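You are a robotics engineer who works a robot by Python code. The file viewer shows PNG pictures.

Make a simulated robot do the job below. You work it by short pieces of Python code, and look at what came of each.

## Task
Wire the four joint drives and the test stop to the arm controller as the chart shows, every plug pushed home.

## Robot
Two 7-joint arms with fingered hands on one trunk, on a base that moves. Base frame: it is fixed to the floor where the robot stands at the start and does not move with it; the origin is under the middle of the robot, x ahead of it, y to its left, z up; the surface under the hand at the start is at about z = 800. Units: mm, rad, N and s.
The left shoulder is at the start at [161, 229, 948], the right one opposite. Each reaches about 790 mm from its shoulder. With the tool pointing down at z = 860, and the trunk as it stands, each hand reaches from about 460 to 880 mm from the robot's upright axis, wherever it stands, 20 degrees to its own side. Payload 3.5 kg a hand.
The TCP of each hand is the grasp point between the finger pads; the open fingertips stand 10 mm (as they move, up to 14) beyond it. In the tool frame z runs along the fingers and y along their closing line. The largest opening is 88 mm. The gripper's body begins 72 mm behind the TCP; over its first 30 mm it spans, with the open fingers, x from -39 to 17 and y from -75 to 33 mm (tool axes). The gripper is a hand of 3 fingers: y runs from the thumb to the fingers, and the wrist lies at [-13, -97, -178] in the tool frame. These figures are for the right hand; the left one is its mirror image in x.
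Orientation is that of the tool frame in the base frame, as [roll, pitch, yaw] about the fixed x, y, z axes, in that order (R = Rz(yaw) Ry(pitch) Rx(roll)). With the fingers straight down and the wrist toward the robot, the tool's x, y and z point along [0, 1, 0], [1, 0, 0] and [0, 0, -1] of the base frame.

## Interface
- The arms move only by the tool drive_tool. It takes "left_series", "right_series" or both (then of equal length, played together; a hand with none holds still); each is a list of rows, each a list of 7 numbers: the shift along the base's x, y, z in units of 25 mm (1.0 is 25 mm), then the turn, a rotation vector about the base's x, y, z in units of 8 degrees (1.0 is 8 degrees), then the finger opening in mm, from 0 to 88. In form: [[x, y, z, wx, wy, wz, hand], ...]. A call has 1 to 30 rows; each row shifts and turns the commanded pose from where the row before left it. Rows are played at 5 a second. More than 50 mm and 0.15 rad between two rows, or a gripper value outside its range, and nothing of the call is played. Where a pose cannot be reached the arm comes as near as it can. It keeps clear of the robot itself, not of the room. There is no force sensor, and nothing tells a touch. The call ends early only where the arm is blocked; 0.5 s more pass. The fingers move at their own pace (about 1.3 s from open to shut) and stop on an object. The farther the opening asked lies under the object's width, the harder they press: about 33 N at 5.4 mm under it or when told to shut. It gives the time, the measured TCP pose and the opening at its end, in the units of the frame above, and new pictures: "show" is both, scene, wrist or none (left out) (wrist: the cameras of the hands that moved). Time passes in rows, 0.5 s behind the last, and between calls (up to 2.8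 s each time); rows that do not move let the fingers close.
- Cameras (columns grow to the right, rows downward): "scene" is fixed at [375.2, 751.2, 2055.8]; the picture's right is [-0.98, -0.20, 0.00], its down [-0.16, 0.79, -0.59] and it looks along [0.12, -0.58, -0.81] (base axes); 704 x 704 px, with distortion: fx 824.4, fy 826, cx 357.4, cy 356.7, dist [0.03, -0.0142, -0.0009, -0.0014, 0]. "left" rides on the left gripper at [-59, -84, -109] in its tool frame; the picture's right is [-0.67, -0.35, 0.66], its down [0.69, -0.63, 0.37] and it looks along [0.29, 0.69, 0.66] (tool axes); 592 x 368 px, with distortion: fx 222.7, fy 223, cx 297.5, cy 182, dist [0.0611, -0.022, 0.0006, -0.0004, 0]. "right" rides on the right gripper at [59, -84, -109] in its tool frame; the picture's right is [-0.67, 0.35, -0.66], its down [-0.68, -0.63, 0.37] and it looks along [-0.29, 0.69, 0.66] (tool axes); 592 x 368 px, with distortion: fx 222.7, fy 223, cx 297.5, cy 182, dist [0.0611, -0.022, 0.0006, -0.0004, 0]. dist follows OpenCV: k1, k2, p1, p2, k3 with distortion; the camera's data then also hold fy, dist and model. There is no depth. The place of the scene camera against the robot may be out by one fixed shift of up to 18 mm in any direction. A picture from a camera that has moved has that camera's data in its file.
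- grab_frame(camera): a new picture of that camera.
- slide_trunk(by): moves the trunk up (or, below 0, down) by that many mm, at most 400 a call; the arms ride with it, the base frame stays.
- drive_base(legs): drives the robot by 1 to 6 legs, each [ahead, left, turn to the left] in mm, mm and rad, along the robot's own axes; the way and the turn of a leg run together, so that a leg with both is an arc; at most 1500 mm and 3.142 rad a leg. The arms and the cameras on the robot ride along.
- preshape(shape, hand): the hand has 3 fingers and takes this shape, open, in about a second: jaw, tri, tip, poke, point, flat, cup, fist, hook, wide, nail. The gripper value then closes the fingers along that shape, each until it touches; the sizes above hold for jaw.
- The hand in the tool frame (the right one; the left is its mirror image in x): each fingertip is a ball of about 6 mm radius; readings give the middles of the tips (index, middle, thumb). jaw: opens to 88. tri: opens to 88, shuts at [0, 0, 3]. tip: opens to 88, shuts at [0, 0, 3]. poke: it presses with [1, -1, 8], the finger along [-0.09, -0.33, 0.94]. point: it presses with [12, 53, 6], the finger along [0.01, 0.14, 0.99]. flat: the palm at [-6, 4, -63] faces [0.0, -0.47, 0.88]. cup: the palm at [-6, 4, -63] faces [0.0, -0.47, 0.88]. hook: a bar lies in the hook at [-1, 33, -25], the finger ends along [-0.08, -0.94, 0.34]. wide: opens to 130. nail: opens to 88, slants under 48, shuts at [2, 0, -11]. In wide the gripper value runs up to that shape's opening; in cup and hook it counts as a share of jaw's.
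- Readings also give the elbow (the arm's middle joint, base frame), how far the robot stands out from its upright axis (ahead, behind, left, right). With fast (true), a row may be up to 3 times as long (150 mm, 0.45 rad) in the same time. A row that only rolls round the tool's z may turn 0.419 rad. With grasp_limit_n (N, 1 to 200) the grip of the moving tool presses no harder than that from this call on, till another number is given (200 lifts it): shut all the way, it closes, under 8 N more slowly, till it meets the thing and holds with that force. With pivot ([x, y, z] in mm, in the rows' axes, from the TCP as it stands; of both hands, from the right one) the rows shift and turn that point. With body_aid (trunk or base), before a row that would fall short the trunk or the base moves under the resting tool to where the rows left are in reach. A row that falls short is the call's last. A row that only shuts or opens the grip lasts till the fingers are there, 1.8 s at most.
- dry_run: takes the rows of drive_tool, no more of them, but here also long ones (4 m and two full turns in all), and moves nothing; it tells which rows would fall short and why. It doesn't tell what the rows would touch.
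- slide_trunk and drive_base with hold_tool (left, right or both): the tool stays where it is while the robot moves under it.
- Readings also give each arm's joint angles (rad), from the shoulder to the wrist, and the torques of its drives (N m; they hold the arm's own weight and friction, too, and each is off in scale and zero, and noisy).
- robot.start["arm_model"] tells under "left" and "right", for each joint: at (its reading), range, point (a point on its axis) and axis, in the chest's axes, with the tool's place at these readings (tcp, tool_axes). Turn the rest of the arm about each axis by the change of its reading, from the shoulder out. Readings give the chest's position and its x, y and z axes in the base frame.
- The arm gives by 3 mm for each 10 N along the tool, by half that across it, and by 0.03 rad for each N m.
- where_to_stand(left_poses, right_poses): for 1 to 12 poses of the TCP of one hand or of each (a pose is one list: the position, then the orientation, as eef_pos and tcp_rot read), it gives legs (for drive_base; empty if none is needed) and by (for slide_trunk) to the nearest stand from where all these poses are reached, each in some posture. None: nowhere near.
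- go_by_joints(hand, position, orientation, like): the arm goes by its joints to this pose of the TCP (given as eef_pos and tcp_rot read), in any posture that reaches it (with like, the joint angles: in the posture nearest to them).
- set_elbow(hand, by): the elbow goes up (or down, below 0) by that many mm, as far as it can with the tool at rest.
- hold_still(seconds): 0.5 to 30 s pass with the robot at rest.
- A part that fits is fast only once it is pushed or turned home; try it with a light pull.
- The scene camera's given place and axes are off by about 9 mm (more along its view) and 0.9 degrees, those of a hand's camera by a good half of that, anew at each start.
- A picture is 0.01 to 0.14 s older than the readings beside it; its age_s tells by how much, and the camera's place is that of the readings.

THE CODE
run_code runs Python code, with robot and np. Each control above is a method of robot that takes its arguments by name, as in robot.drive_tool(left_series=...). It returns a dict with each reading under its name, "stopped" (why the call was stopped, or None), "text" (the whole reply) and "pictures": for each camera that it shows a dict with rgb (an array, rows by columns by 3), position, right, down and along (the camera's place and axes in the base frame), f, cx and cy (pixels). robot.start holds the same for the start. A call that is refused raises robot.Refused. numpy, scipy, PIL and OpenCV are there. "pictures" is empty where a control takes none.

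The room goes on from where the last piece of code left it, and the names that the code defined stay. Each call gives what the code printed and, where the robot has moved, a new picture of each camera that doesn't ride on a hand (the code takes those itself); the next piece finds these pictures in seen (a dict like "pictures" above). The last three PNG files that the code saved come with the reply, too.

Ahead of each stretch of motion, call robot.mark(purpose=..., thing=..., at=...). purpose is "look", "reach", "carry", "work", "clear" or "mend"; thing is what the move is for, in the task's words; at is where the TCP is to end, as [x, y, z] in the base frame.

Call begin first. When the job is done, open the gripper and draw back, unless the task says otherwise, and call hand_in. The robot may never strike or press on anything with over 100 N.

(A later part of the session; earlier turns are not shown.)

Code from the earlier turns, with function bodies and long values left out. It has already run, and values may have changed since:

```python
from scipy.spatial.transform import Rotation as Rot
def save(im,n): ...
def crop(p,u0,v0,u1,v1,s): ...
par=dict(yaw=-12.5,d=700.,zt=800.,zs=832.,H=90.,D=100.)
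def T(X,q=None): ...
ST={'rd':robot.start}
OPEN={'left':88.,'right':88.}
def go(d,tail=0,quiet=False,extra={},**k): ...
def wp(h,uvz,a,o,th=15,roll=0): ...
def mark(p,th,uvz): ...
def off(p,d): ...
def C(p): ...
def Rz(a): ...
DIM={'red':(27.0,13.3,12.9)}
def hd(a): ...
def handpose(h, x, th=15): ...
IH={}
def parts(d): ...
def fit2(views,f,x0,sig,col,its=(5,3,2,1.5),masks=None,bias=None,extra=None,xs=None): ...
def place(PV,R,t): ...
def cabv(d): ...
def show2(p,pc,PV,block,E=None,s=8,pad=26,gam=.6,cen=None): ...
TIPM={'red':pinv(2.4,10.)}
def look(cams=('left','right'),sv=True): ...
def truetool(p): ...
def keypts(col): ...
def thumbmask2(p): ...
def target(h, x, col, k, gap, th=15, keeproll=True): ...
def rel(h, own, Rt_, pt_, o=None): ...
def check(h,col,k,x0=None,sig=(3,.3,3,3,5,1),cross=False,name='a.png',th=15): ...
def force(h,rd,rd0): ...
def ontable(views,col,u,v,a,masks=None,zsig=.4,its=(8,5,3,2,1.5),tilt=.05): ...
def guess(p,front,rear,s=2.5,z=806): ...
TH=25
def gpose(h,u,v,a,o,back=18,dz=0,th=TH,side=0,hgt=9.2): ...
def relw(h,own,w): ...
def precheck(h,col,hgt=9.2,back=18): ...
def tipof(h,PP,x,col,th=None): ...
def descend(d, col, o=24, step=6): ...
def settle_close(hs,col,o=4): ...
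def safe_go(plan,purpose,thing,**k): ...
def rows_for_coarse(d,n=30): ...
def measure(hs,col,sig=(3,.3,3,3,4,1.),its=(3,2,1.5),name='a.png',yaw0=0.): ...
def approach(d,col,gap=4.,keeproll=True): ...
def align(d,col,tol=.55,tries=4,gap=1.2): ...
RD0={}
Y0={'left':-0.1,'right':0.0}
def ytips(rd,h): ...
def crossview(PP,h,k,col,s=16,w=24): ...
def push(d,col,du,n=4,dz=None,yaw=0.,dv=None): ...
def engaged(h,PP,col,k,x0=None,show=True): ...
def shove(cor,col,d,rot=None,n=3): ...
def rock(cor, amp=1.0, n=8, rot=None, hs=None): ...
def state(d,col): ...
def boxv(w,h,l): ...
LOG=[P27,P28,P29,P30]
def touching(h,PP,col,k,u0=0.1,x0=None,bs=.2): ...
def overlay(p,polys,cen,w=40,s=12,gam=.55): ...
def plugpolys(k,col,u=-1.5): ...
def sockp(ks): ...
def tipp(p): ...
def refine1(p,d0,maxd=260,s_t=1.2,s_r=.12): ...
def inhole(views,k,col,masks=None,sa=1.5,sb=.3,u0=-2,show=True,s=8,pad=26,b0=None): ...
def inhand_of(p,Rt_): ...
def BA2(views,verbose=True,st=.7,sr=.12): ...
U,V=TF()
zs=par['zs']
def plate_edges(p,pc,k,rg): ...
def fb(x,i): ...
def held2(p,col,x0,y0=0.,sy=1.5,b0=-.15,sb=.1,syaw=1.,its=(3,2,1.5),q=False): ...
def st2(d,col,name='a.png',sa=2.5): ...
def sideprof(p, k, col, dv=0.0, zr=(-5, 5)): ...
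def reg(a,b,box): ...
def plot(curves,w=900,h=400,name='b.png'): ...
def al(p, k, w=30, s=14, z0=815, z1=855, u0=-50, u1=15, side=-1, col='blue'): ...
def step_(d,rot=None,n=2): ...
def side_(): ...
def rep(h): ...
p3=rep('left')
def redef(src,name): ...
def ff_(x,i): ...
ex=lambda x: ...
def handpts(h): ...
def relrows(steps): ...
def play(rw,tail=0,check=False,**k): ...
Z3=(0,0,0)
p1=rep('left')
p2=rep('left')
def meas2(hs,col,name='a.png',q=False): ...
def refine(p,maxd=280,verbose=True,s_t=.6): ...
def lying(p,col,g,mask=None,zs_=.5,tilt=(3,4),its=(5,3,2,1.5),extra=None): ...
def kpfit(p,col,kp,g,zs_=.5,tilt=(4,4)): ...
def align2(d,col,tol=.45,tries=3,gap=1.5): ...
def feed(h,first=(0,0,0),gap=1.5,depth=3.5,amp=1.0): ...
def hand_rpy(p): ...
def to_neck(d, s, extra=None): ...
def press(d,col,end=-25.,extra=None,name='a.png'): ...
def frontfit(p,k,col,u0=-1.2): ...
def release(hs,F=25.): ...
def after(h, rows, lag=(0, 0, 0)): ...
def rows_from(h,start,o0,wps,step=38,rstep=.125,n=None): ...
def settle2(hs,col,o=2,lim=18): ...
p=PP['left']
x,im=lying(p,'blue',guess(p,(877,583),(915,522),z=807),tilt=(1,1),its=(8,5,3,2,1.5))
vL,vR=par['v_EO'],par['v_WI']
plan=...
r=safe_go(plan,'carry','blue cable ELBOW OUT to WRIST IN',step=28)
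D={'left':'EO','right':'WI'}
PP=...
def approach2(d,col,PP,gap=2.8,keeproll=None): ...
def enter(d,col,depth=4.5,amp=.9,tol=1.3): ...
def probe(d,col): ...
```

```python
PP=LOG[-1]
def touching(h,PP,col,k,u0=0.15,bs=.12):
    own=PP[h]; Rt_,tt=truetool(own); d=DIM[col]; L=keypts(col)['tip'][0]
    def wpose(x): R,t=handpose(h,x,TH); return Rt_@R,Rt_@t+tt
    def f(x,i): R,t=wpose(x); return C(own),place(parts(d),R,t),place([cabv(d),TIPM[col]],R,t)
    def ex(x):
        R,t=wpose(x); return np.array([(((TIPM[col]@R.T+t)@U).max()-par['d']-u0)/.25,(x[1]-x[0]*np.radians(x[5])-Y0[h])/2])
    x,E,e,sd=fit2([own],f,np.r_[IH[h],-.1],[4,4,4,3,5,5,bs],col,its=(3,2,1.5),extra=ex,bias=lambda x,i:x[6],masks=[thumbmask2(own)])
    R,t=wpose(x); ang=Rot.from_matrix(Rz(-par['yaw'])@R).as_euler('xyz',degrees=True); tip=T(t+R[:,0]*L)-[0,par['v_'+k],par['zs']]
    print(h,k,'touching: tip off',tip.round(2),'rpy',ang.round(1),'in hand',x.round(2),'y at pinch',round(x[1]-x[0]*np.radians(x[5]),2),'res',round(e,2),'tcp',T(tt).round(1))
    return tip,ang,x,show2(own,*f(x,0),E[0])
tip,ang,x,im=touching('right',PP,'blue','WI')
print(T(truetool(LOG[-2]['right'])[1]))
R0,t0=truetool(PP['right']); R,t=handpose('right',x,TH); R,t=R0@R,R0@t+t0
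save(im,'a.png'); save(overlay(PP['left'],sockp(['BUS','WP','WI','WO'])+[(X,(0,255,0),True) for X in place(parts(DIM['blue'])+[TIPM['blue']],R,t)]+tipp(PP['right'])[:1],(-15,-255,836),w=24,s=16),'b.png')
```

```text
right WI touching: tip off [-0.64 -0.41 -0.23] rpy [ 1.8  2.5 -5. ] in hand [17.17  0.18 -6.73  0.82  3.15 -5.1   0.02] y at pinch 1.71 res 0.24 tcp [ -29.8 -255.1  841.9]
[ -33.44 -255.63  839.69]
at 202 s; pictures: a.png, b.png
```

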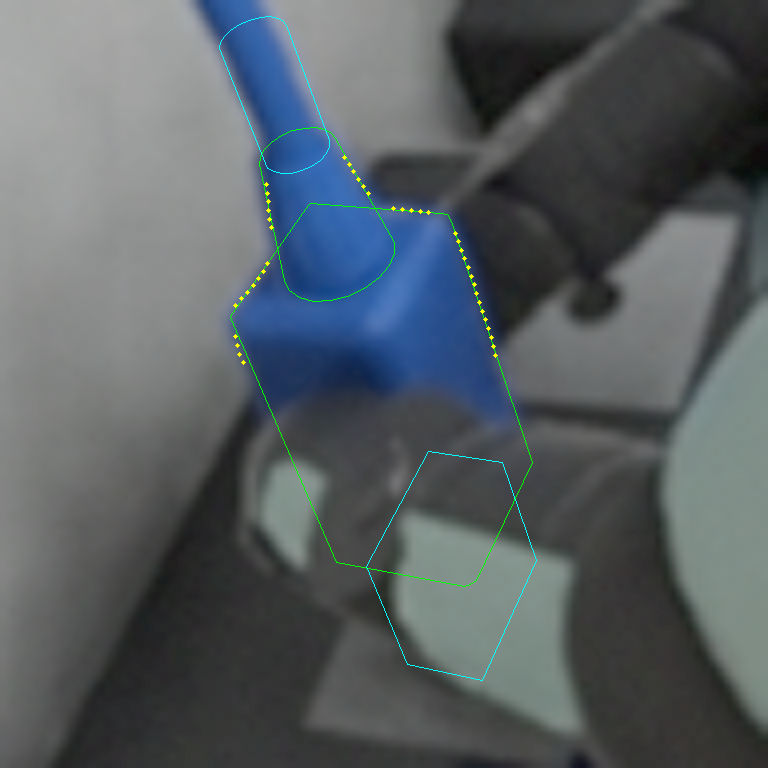

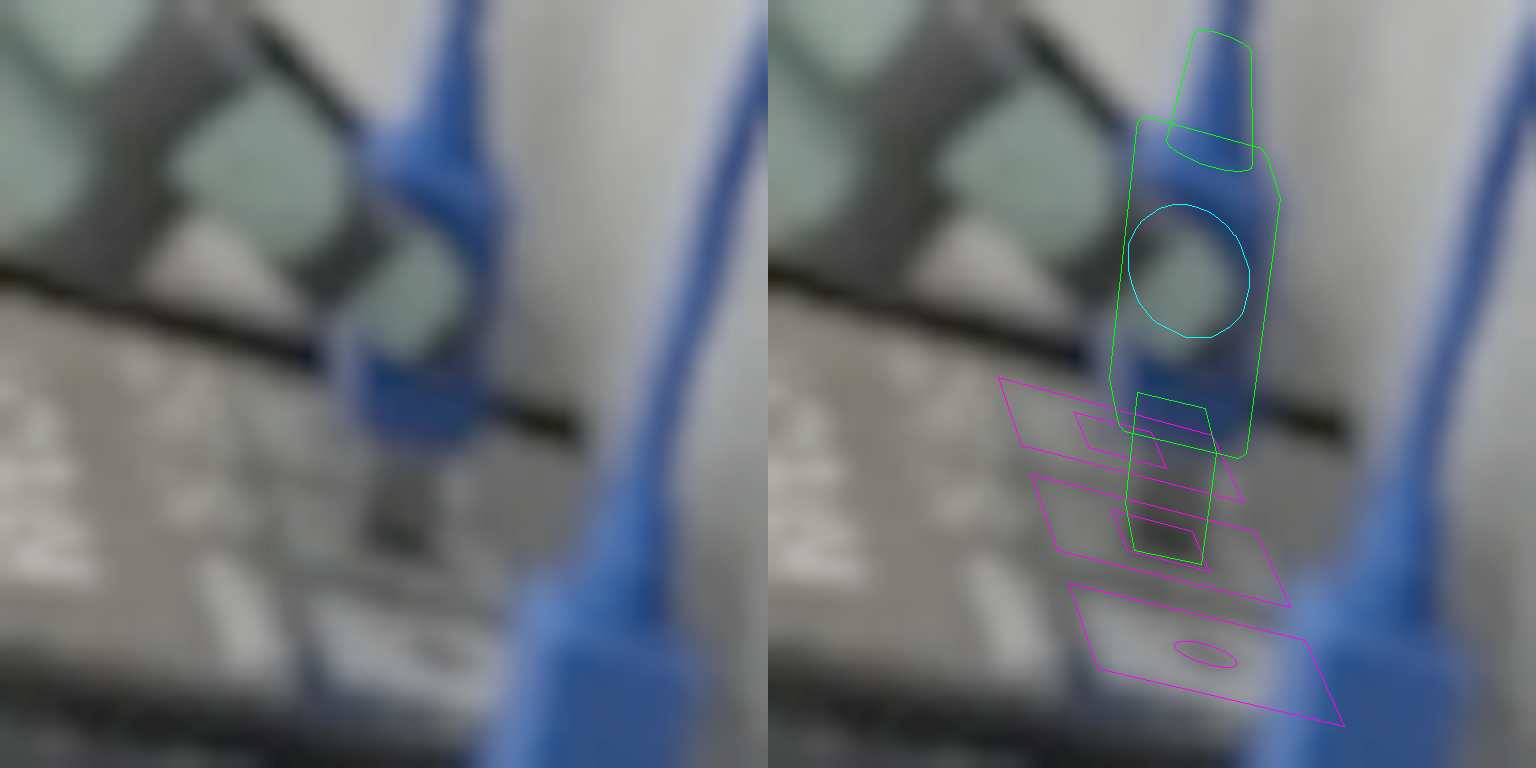

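```python
def rockrows(c,amp,n,w,o):
    t=np.arange(n+1)/n; a=amp*np.r_[0,np.ones(n-1),0]; ph=2*np.pi*np.arange(n+1)/4
    dX=np.diff(np.outer(t,c)+np.c_[0*t,a*np.cos(ph),a*np.sin(ph)],axis=0); return relrows([(x,np.array(w)/n,o,1) for x in dX])
R_=relrows([((-3.5,0,0),Z3,2,1),((0,1.8,-.6),(0,0,1),2,2),((1,.4,.6),Z3,2,1),((1.5,-.8,-.4),Z3,2,2),((1.5,-.2,-.2),Z3,2,2)])
L=rockrows((11,-.2,-.6),.9,8,(0,0,-1.5),2)
play({'left':L,'right':R_}); o=probe(D,'blue')
```

```text
left EO tip [ 8.4  -0.49  0.09] rpy [ 0.7  0.1 -0.9] F [ 9.   0.7 -2.5] in hand [16.5  0.2 -4.7  1.2 -0.2  0.9 -0.1] tips [-0.5, 10.1, 3.3] [-1.6, -11.2, 3.3]
    right WI tip [-2.64  0.24 -0.74] rpy [ 1.5  6.4 -2.1] F [ 8.5 -2.3  0.7] in hand [15.3 -0.8 -6.5  0.5  6.9 -3.  -0.1] tips [1.6, 10.1, 3.6] [1.8, -10.0, 2.3]
at 204 s; pictures: scene, a.png
```

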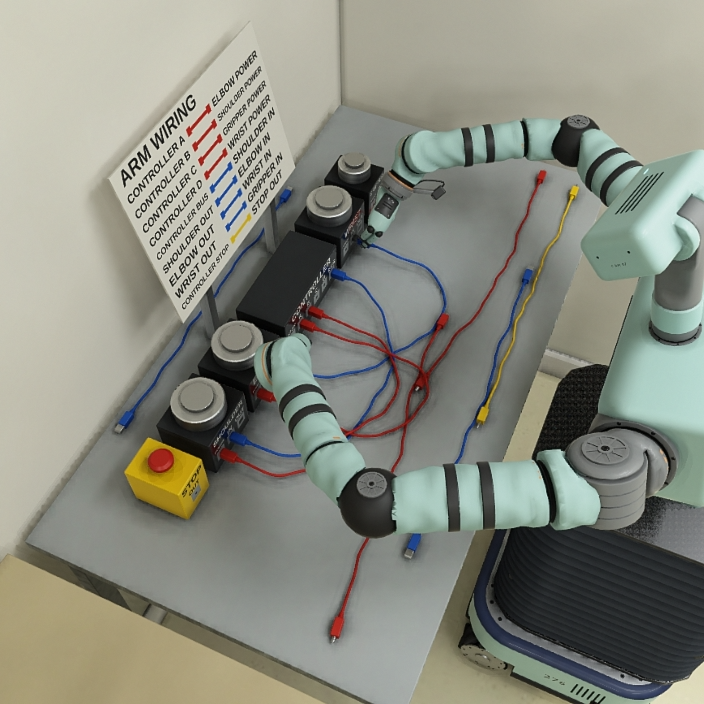

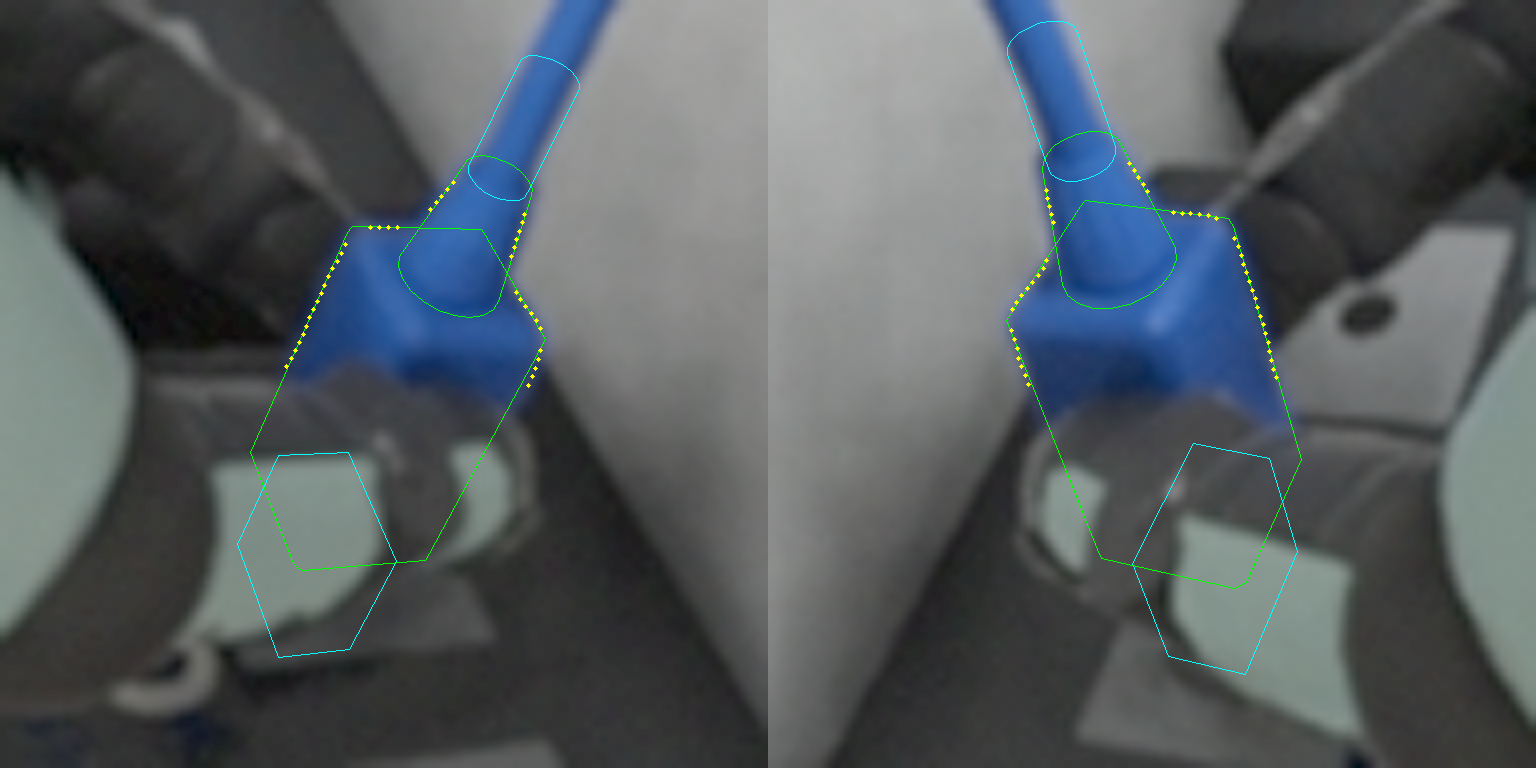

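```python
s=st2({'left':'EO'},'blue')
to_neck({'left':'EO'},s,extra={'right':relrows([((-8.5,-.8,.3),(0,0,-1),2,3)])})
PP=look(sv=False)
for h in PP: refine(PP[h],verbose=False)
LOG.append(PP)
x,tip,ang,im=held2(PP['right'],'blue',[17.5,0,-5.5,0,3,0],y0=0,sy=.45); IH['right']=x[:6]; print(tip-[0,vR,zs],ST['rd']['right_fingertips'],force('right',ST['rd'],RD0['right']))
R0,t0=truetool(PP['right']); R,t=handpose('right',x,TH); R,t=R0@R,R0@t+t0
save(im,'a.png'); save(overlay(PP['left'],sockp(['BUS','WP','WI','WO'])+plugpolys('BUS','blue',-.7)+[(X,(0,255,0),True) for X in place(parts(DIM['blue'])+[TIPM['blue']],R,t)]+tipp(PP['right'])[:1],(-10,-225,836),w=28,s=14),'b.png')
```

```text
EO in hole: face u -3.64 +-0.71 vz [-0.01  0.09] rpy [ 0.4  0.3 -0.6] bias [-0.02] res 0.23 [42]
     left F [ 9.   0.7 -2.5] tcp [-20.1  81.7 840. ] in hand [16.5  0.5 -4.8  0.9 -0.   1.2] y 0.17 tips [-0.5, 10.1, 3.3] [-1.6, -11.2, 3.3]
right held [ 21.24  -0.14   0.59  -3.19 -15.51   1.44  -0.03] sd [0.51 0.55 0.58 2.11 1.26 0.94 0.09] res 0.68 57 | tip [  -2.11 -256.07  844.97] rpy [ -2.  -16.4   1.1]
[-2.11 -0.58  9.89] [[1.4, 8.7, 2.9], [-6.6, -1.6, -48.6], [-3.2, -10.2, 2.0]] [-0.4  0.1 -0.2]
at 206 s; pictures: scene, a.png, b.png
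```

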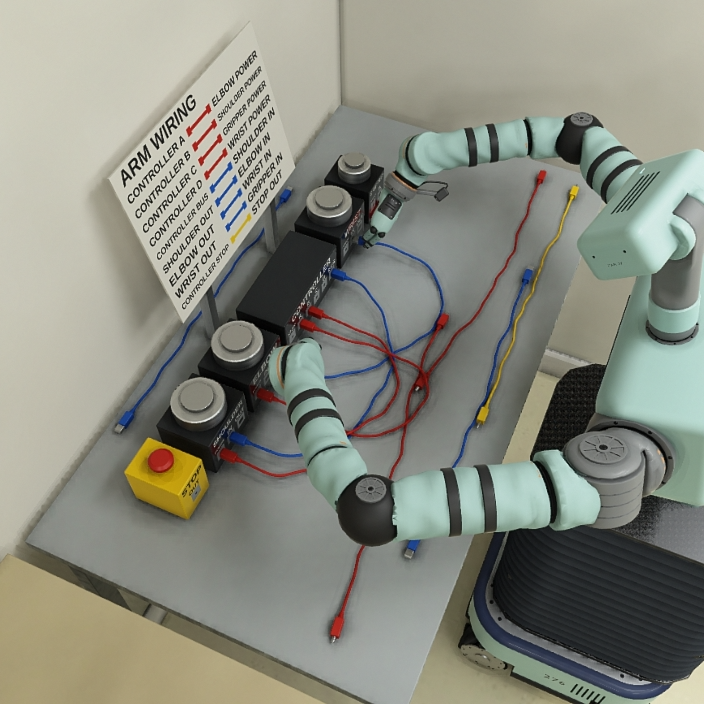

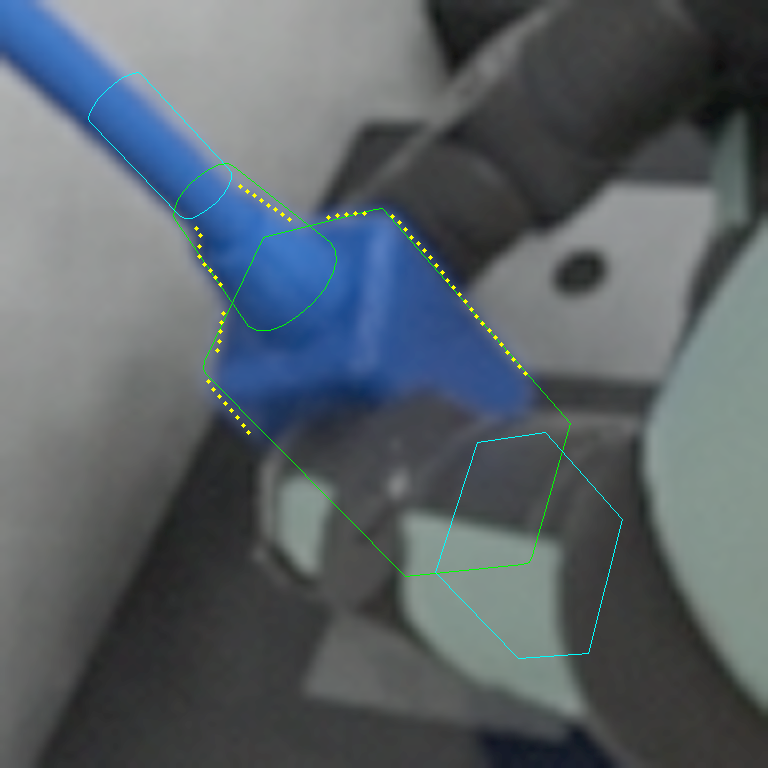

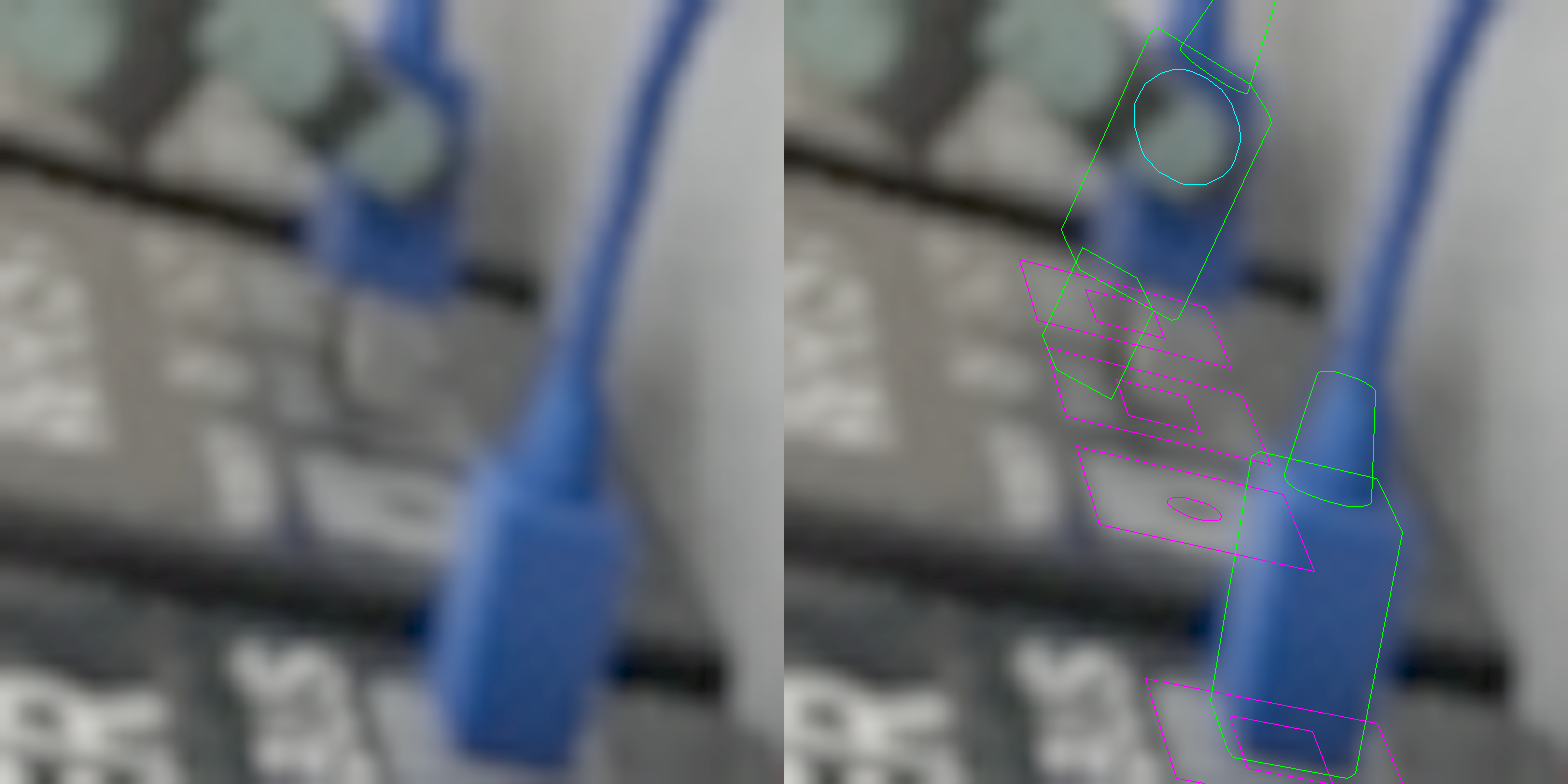

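```python
def held3(PP,h,col,x0,y0=None,sy=1.,syaw=8.,cs=.7,its=(4,3,2,1.5),q=False,yaw0=0.):
    own=PP[h]; oth=PP['left' if h=='right' else 'right']; Rt_,tt=truetool(own); d=DIM[col]; y0=Y0[h] if y0 is None else y0
    def wpose(x): R,t=handpose(h,x,TH); return Rt_@R,Rt_@t+tt
    def f(x,i): R,t=wpose(x); return (C(own) if i==0 else off(C(oth),np.r_[x[8:11],0,0,0])),place(parts(d),R,t),place([cabv(d),TIPM[col]],R,t)
    ex=lambda x:np.array([(x[1]-x[0]*np.radians(x[5])-y0)/sy,(x[5]-yaw0)/syaw])
    x,E,e,sd=fit2([own,oth],f,np.r_[x0,-.1,-.2,0,0,0],[4,5,4,4,6,10,.12,.25,cs,cs,cs],col,its=its,extra=ex,bias=lambda x,i:x[6+i],masks=[thumbmask2(own),None])
    R,t=wpose(x); tip=T(R@np.array(keypts(col)['tip'])+t); ang=Rot.from_matrix(Rz(-par['yaw'])@R).as_euler('xyz',degrees=True)
    if not q: print(h,'held3',x.round(2),'sd',sd[:6].round(2),'res',round(e,2),[len(k) for k in E],'| y',round(x[1]-x[0]*np.radians(x[5]),2),'tip',tip.round(2),'rpy',ang.round(1))
    return x,tip,ang,np.hstack([show2(own,*f(x,0),E[0]),show2(oth,*f(x,1),E[1],s=16,pad=2)])
PP=look(sv=False)
for h in PP: refine(PP[h],verbose=False)
x,tip,ang,im=held3(PP,'right','blue',[20,5,-4.5,0,0,16],y0=-.5,yaw0=14); save(im,'a.png'); print(tip-[0,vR,zs])
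x_,tip_,ang_,im=held3(LOG[-5],'right','blue',[18.4,.3,-5.3,-1.7,1,0],y0=0,sy=2,syaw=3); save(im,'b.png'); print(tip_-[0,vR,zs],T(truetool(LOG[-5]['right'])[1]))
```

```text
right held3 [19.82  3.35 -4.18 -9.45  0.26 13.86 -0.01  0.07 -0.3  -0.04  0.03] sd [0.6  0.57 0.55 1.45 0.8  0.72] res 0.26 [44, 18] | y -1.44 tip [  -3.3  -249.83  837.05] rpy [-8.5 -0.8 13.8]
[-3.3   5.65  1.96]
right held3 [18.28 -0.24 -4.85 -2.54  0.36 -0.55 -0.07 -0.11 -0.05 -0.08  0.43] sd [0.58 0.69 0.59 1.69 0.9  1.04] res 0.35 [50, 16] | y -0.06 tip [  -3.1  -255.95  835.2 ] rpy [-1.6 -0.5 -0.6]
[-3.1  -0.46  0.12] [ -33.44 -255.63  839.69]
at 206 s; pictures: a.png, b.png
```

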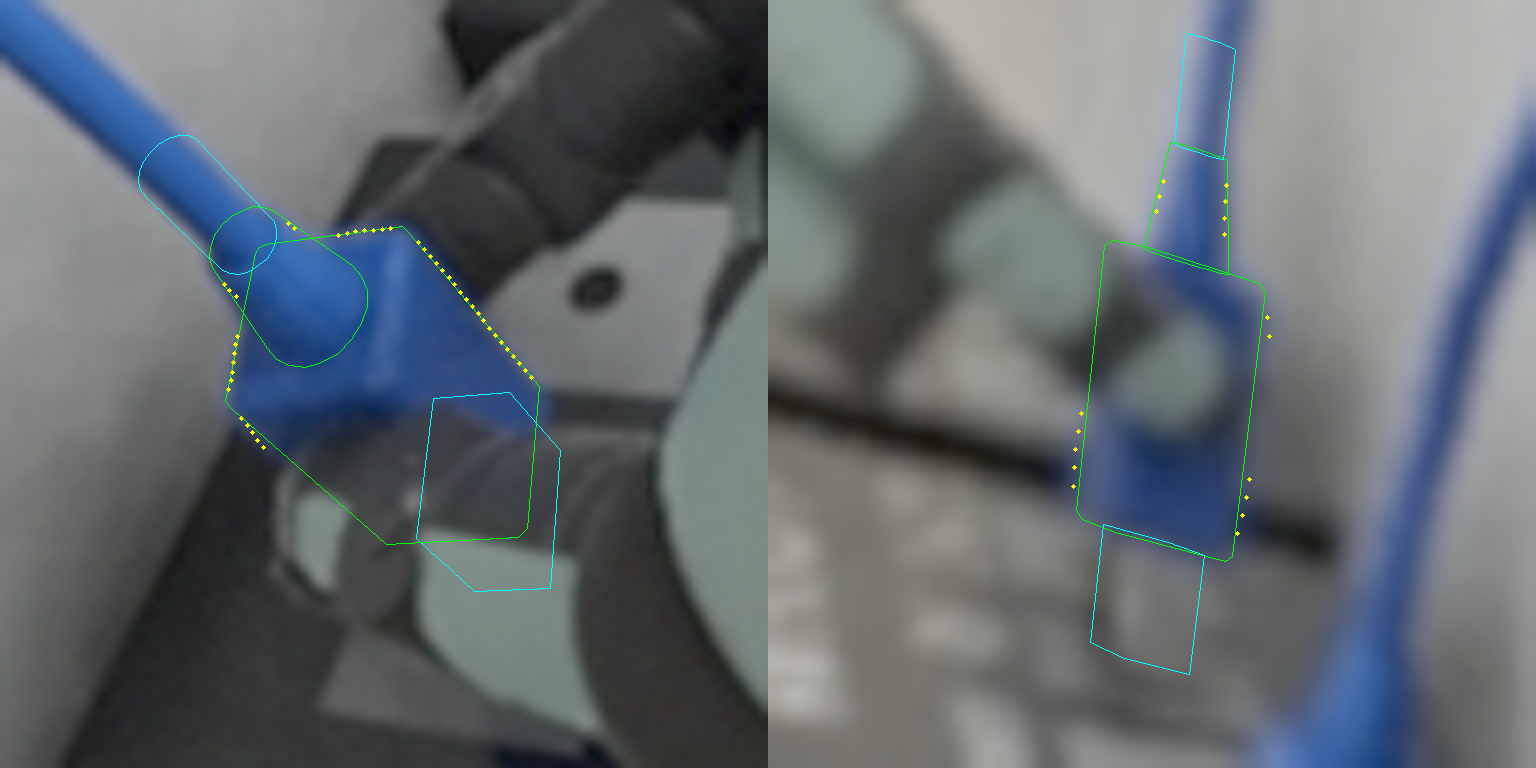

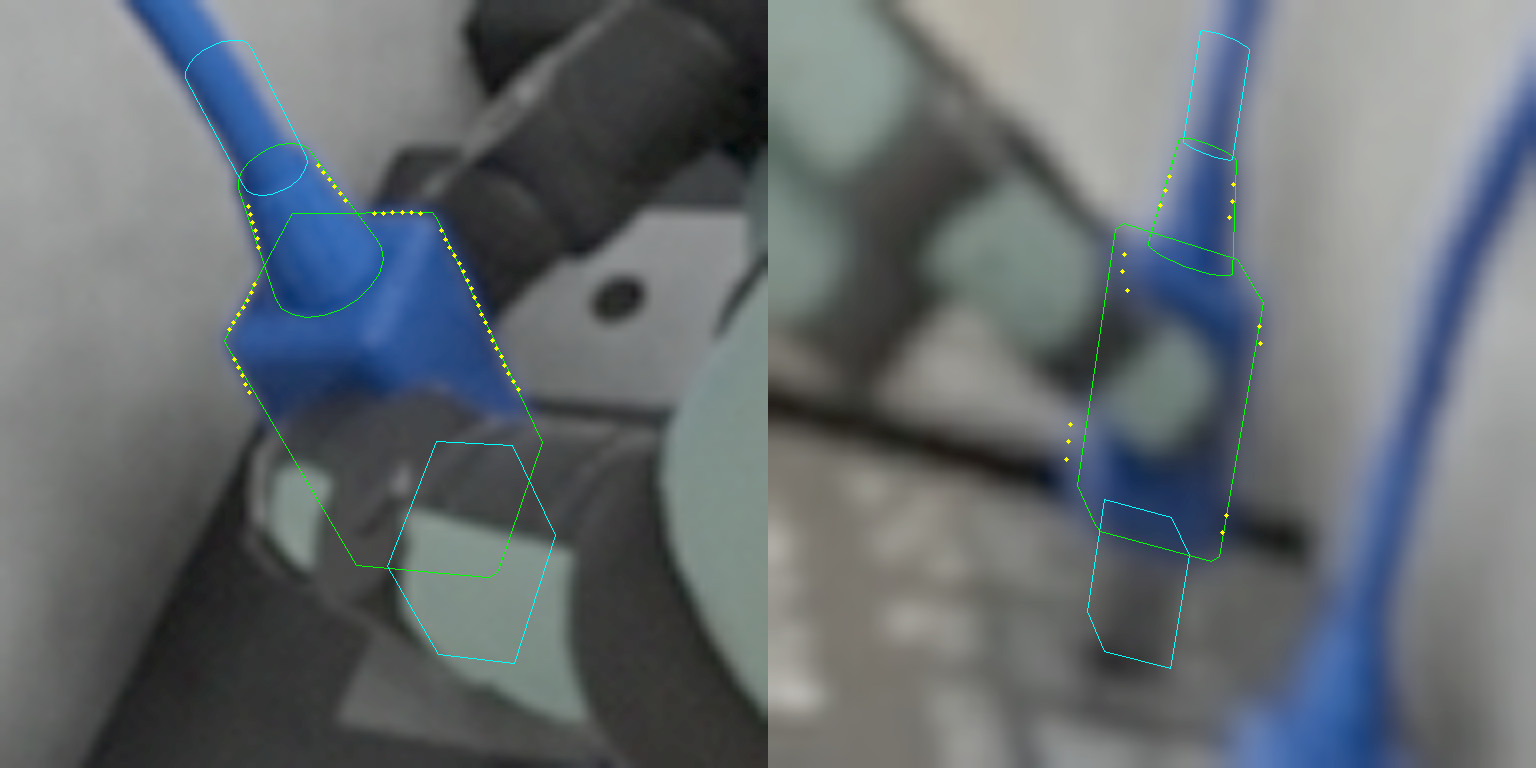

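```python
mark('work','press blue plug home in ELBOW OUT',(-32,vL,zs+2.5))
o=press({'left':'EO'},'blue',name='b.png')
mark('mend','let the blue plug square up in the pinch',(-38,vR,zs+5))
play({'right':relrows([((-2,0,0),Z3,2,2)])},grasp_limit_n=9)
PP=look(sv=False)
for h in PP: refine(PP[h],verbose=False)
ft=ST['rd']['right_fingertips']; print(ft,ST['rd']['right_gripper_width']); y0=np.degrees(np.arctan2(ft[0][0]-ft[2][0],19))
x,tip,ang,im=held3(PP,'right','blue',[19.5,20*np.radians(y0)-1,-4.3,-6,0,y0],y0=-.5,yaw0=y0); save(im,'a.png'); print(tip-[0,vR,zs]); IH['right']=x[:6]
```

```text
left at [-38.6  82.5 836.3] off [ 0.  -0.9  1. ]
   F [19.6  0.9 -2.9] tcp [-32.4  79.8 838.4] [-2.5, 5.4, 3.1] [-4.2, -9.2, 2.1] 3.6
EO in hole: face u -1.53 +-0.77 vz [ 0.17 -0.23] rpy [-0.1 -0.7 -0.8] bias [-0.03] res 0.21 [17]
[[1.4, 8.7, 2.9], [-6.6, -1.6, -48.6], [1.5, -12.1, 1.9]] 9.9
right held3 [17.93 -0.57 -5.76 -1.9   1.8  -0.75 -0.04 -0.18 -0.   -0.12  0.68] sd [0.54 0.65 0.54 1.76 0.86 1.05] res 0.29 [48, 17] | y -0.33 tip [  -7.12 -257.23  835.14] rpy [-0.7  0.9 -0.8]
[-7.12 -1.74  0.06]
at 210 s; pictures: scene, b.png, a.png
```

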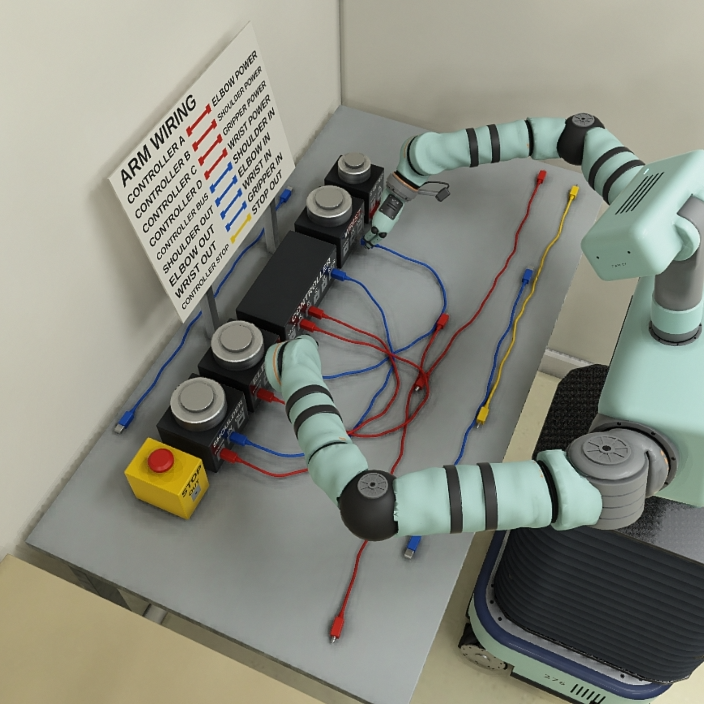

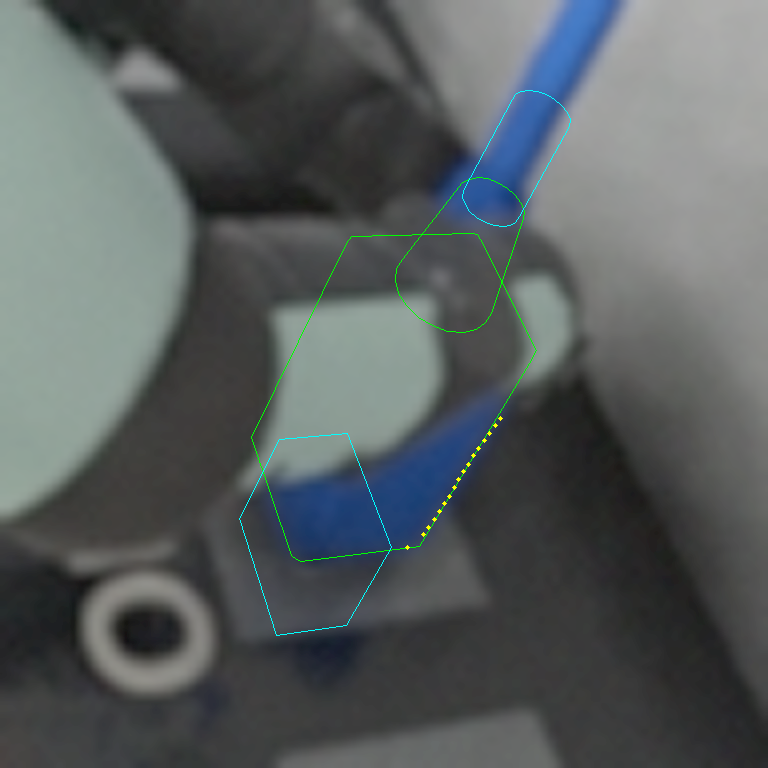

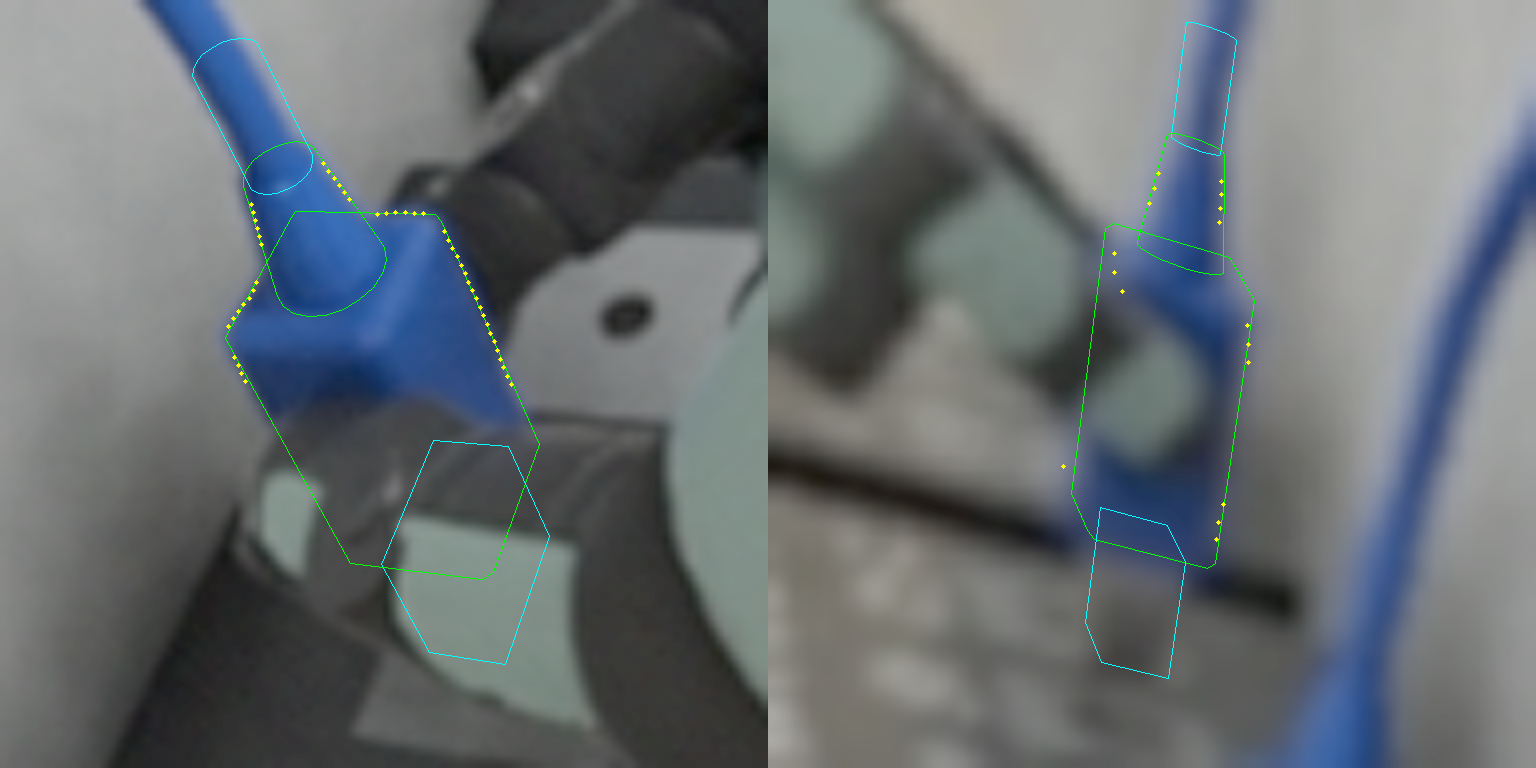

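```python
def gapof(p,k,col,zr=(-4.5,2.5)):
    us,pr=sideprof(p,k,col,zr=zr); m=(us>-9)&(us<6); us,pr=us[m],pr[m]; g=-np.gradient(pr); i=g[4:-4].argmax()+4; w=np.clip(g-.35*g[i],0,None)*(abs(us-us[i])<2.5)
    return round(float((w*us).sum()/w.sum()),2)
print('SI home',gapof(p3,'SI','blue'),'EO',gapof(PP['left'],'EO','blue'),'BUS',[gapof(q['right'],'BUS','blue') for q in LOG if len(q)==1 and 'right' in q and abs(T(truetool(q['right'])[1])[0]+34.2)<.5],'SP home',gapof(p2,'SP','red'),'SP before',gapof(p1,'SP','red'))
Y0['right']=-.1; mark('work','push blue plug into WRIST IN',(-27,vR,zs+5))
play({'right':relrows([((4.5,1.7,-.1),(0,0,.5),2,3)])},tail=1,grasp_limit_n=12)
PP=look(sv=False)
for h in PP: refine(PP[h],verbose=False)
x,tip,ang,im=held3(PP,'right','blue',IH['right'],sy=.5,syaw=1.5); save(im,'a.png'); print(tip-[0,vR,zs]); IH['right']=x[:6]
x,tip2,ang,im=held2(PP['right'],'blue',IH['right'],y0=Y0['right'],sy=.45); print(tip2-[0,vR,zs],ST['rd']['right_fingertips'])
```

```text
SI home -0.69 EO -1.2 BUS [-1.67] SP home -1.17 SP before -1.35
right held3 [17.4   0.05 -5.5  -4.45  1.38  0.59 -0.03 -0.04 -0.22 -0.06  0.24] sd [0.43 0.48 0.43 1.56 0.74 0.81] res 0.34 [46, 17] | y -0.13 tip [  -3.04 -253.9   835.5 ] rpy [-3.3  0.4  1.1]
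[-3.04  1.59  0.41]
right held [17.12 -0.25 -5.17 -3.95  1.05  0.3  -0.11] sd [0.47 0.49 0.48 1.5  0.99 0.92 0.08] res 0.19 47 | tip [  -3.32 -254.27  835.89] rpy [-2.8  0.1  0.8]
[-3.32  1.22  0.81] [[2.0, 9.8, 2.8], [-6.6, -1.6, -48.6], [0.6, -10.2, 2.2]]
at 211 s; pictures: scene, a.png
```

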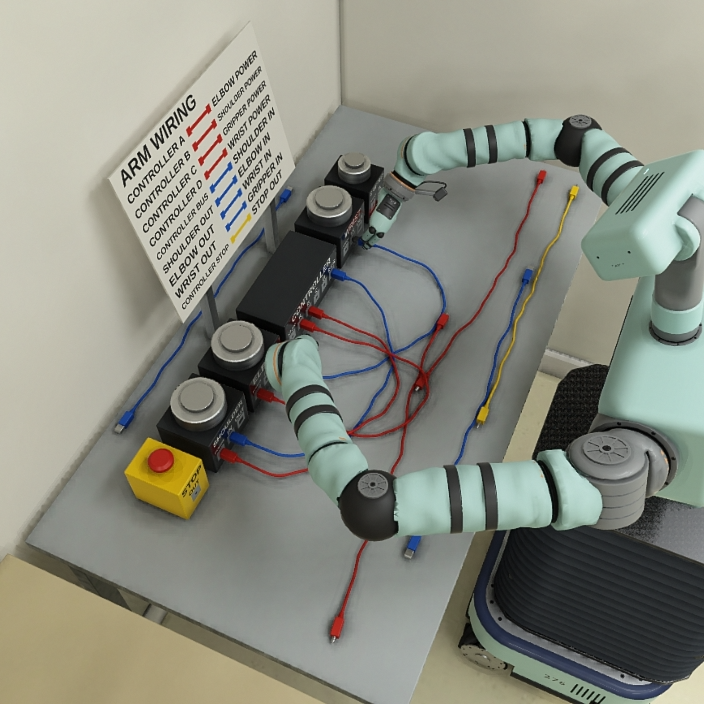

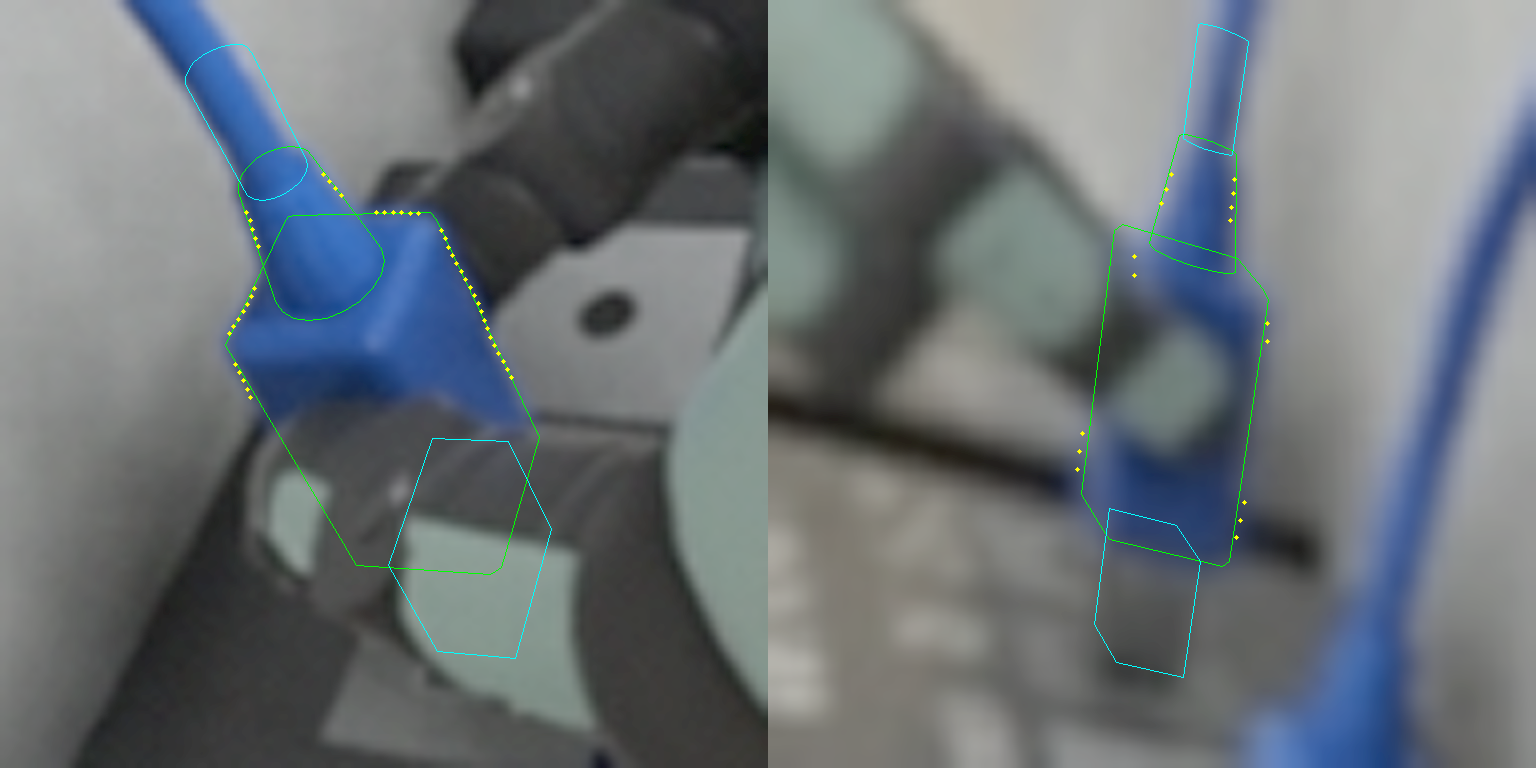

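```python
def feed(h,first=(0,0,0),gap=1.5,depth=3.5,amp=.7):
    s=1 if h=='right' else -1; e=np.array([0,s*.9,-.45])*amp; f=np.array(first,float); o=OPEN[h]; u=np.array([1.,0,0])
    return relrows([(f+u*(gap-.3),Z3,o,2),(u*.7+e,Z3,o,1),(u*.8-2*e,Z3,o,2),(u*.6+e*1.2,Z3,o,1),(u*(depth-1.8),Z3,o,2)])
def both(h,col,k):
    PP=look(sv=False)
    for c in PP: refine(PP[c],verbose=False)
    x,tip,ang,im=held3(PP,h,col,IH[h],sy=.5,syaw=1.5,q=True); x2,tip2,ang2,im2=held2(PP[h],col,x[:6],y0=Y0[h],sy=.45,q=True); IH[h]=(x[:6]+x2[:6])/2; save(im,'b.png')
    e=np.array([0,par['v_'+k],zs]); print('   ',h,k,'two views',(tip-e).round(2),ang.round(1),'own',(tip2-e).round(2),ang2.round(1)); return (tip+tip2)/2-e,(ang+ang2)/2
play({'right':relrows([((1.3,-1.2,-.5),(2.5,0,0),2,2)])},tail=1)
e,ang=both('right','blue','WI')
if np.hypot(e[1],e[2])<1.3:
    RD0['right']=ST['rd']; play({'right':feed('right',(0,-.75*(e[1]-.2),-.75*e[2]),gap=-e[0],depth=3.8)}); o=probe({'right':'WI'},'blue')
```

```text
right WI two views [-2.57  1.22 -0.63] [-1.6  1.1  1.6] own [-2.79  0.59 -0.02] [-1.3  0.3  0.9]
    right WI tip [ 2.7  -0.13  0.31] rpy [ 0.9  0.  -0.2] F [ 3.4 -0.6  0.1] in hand [16.  -0.7 -5.2 -2.7  1.1 -0.6 -0.1] tips [2.0, 9.8, 2.8] [1.6, -10.7, 2.3]
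at 214 s; pictures: scene, b.png, a.png
```

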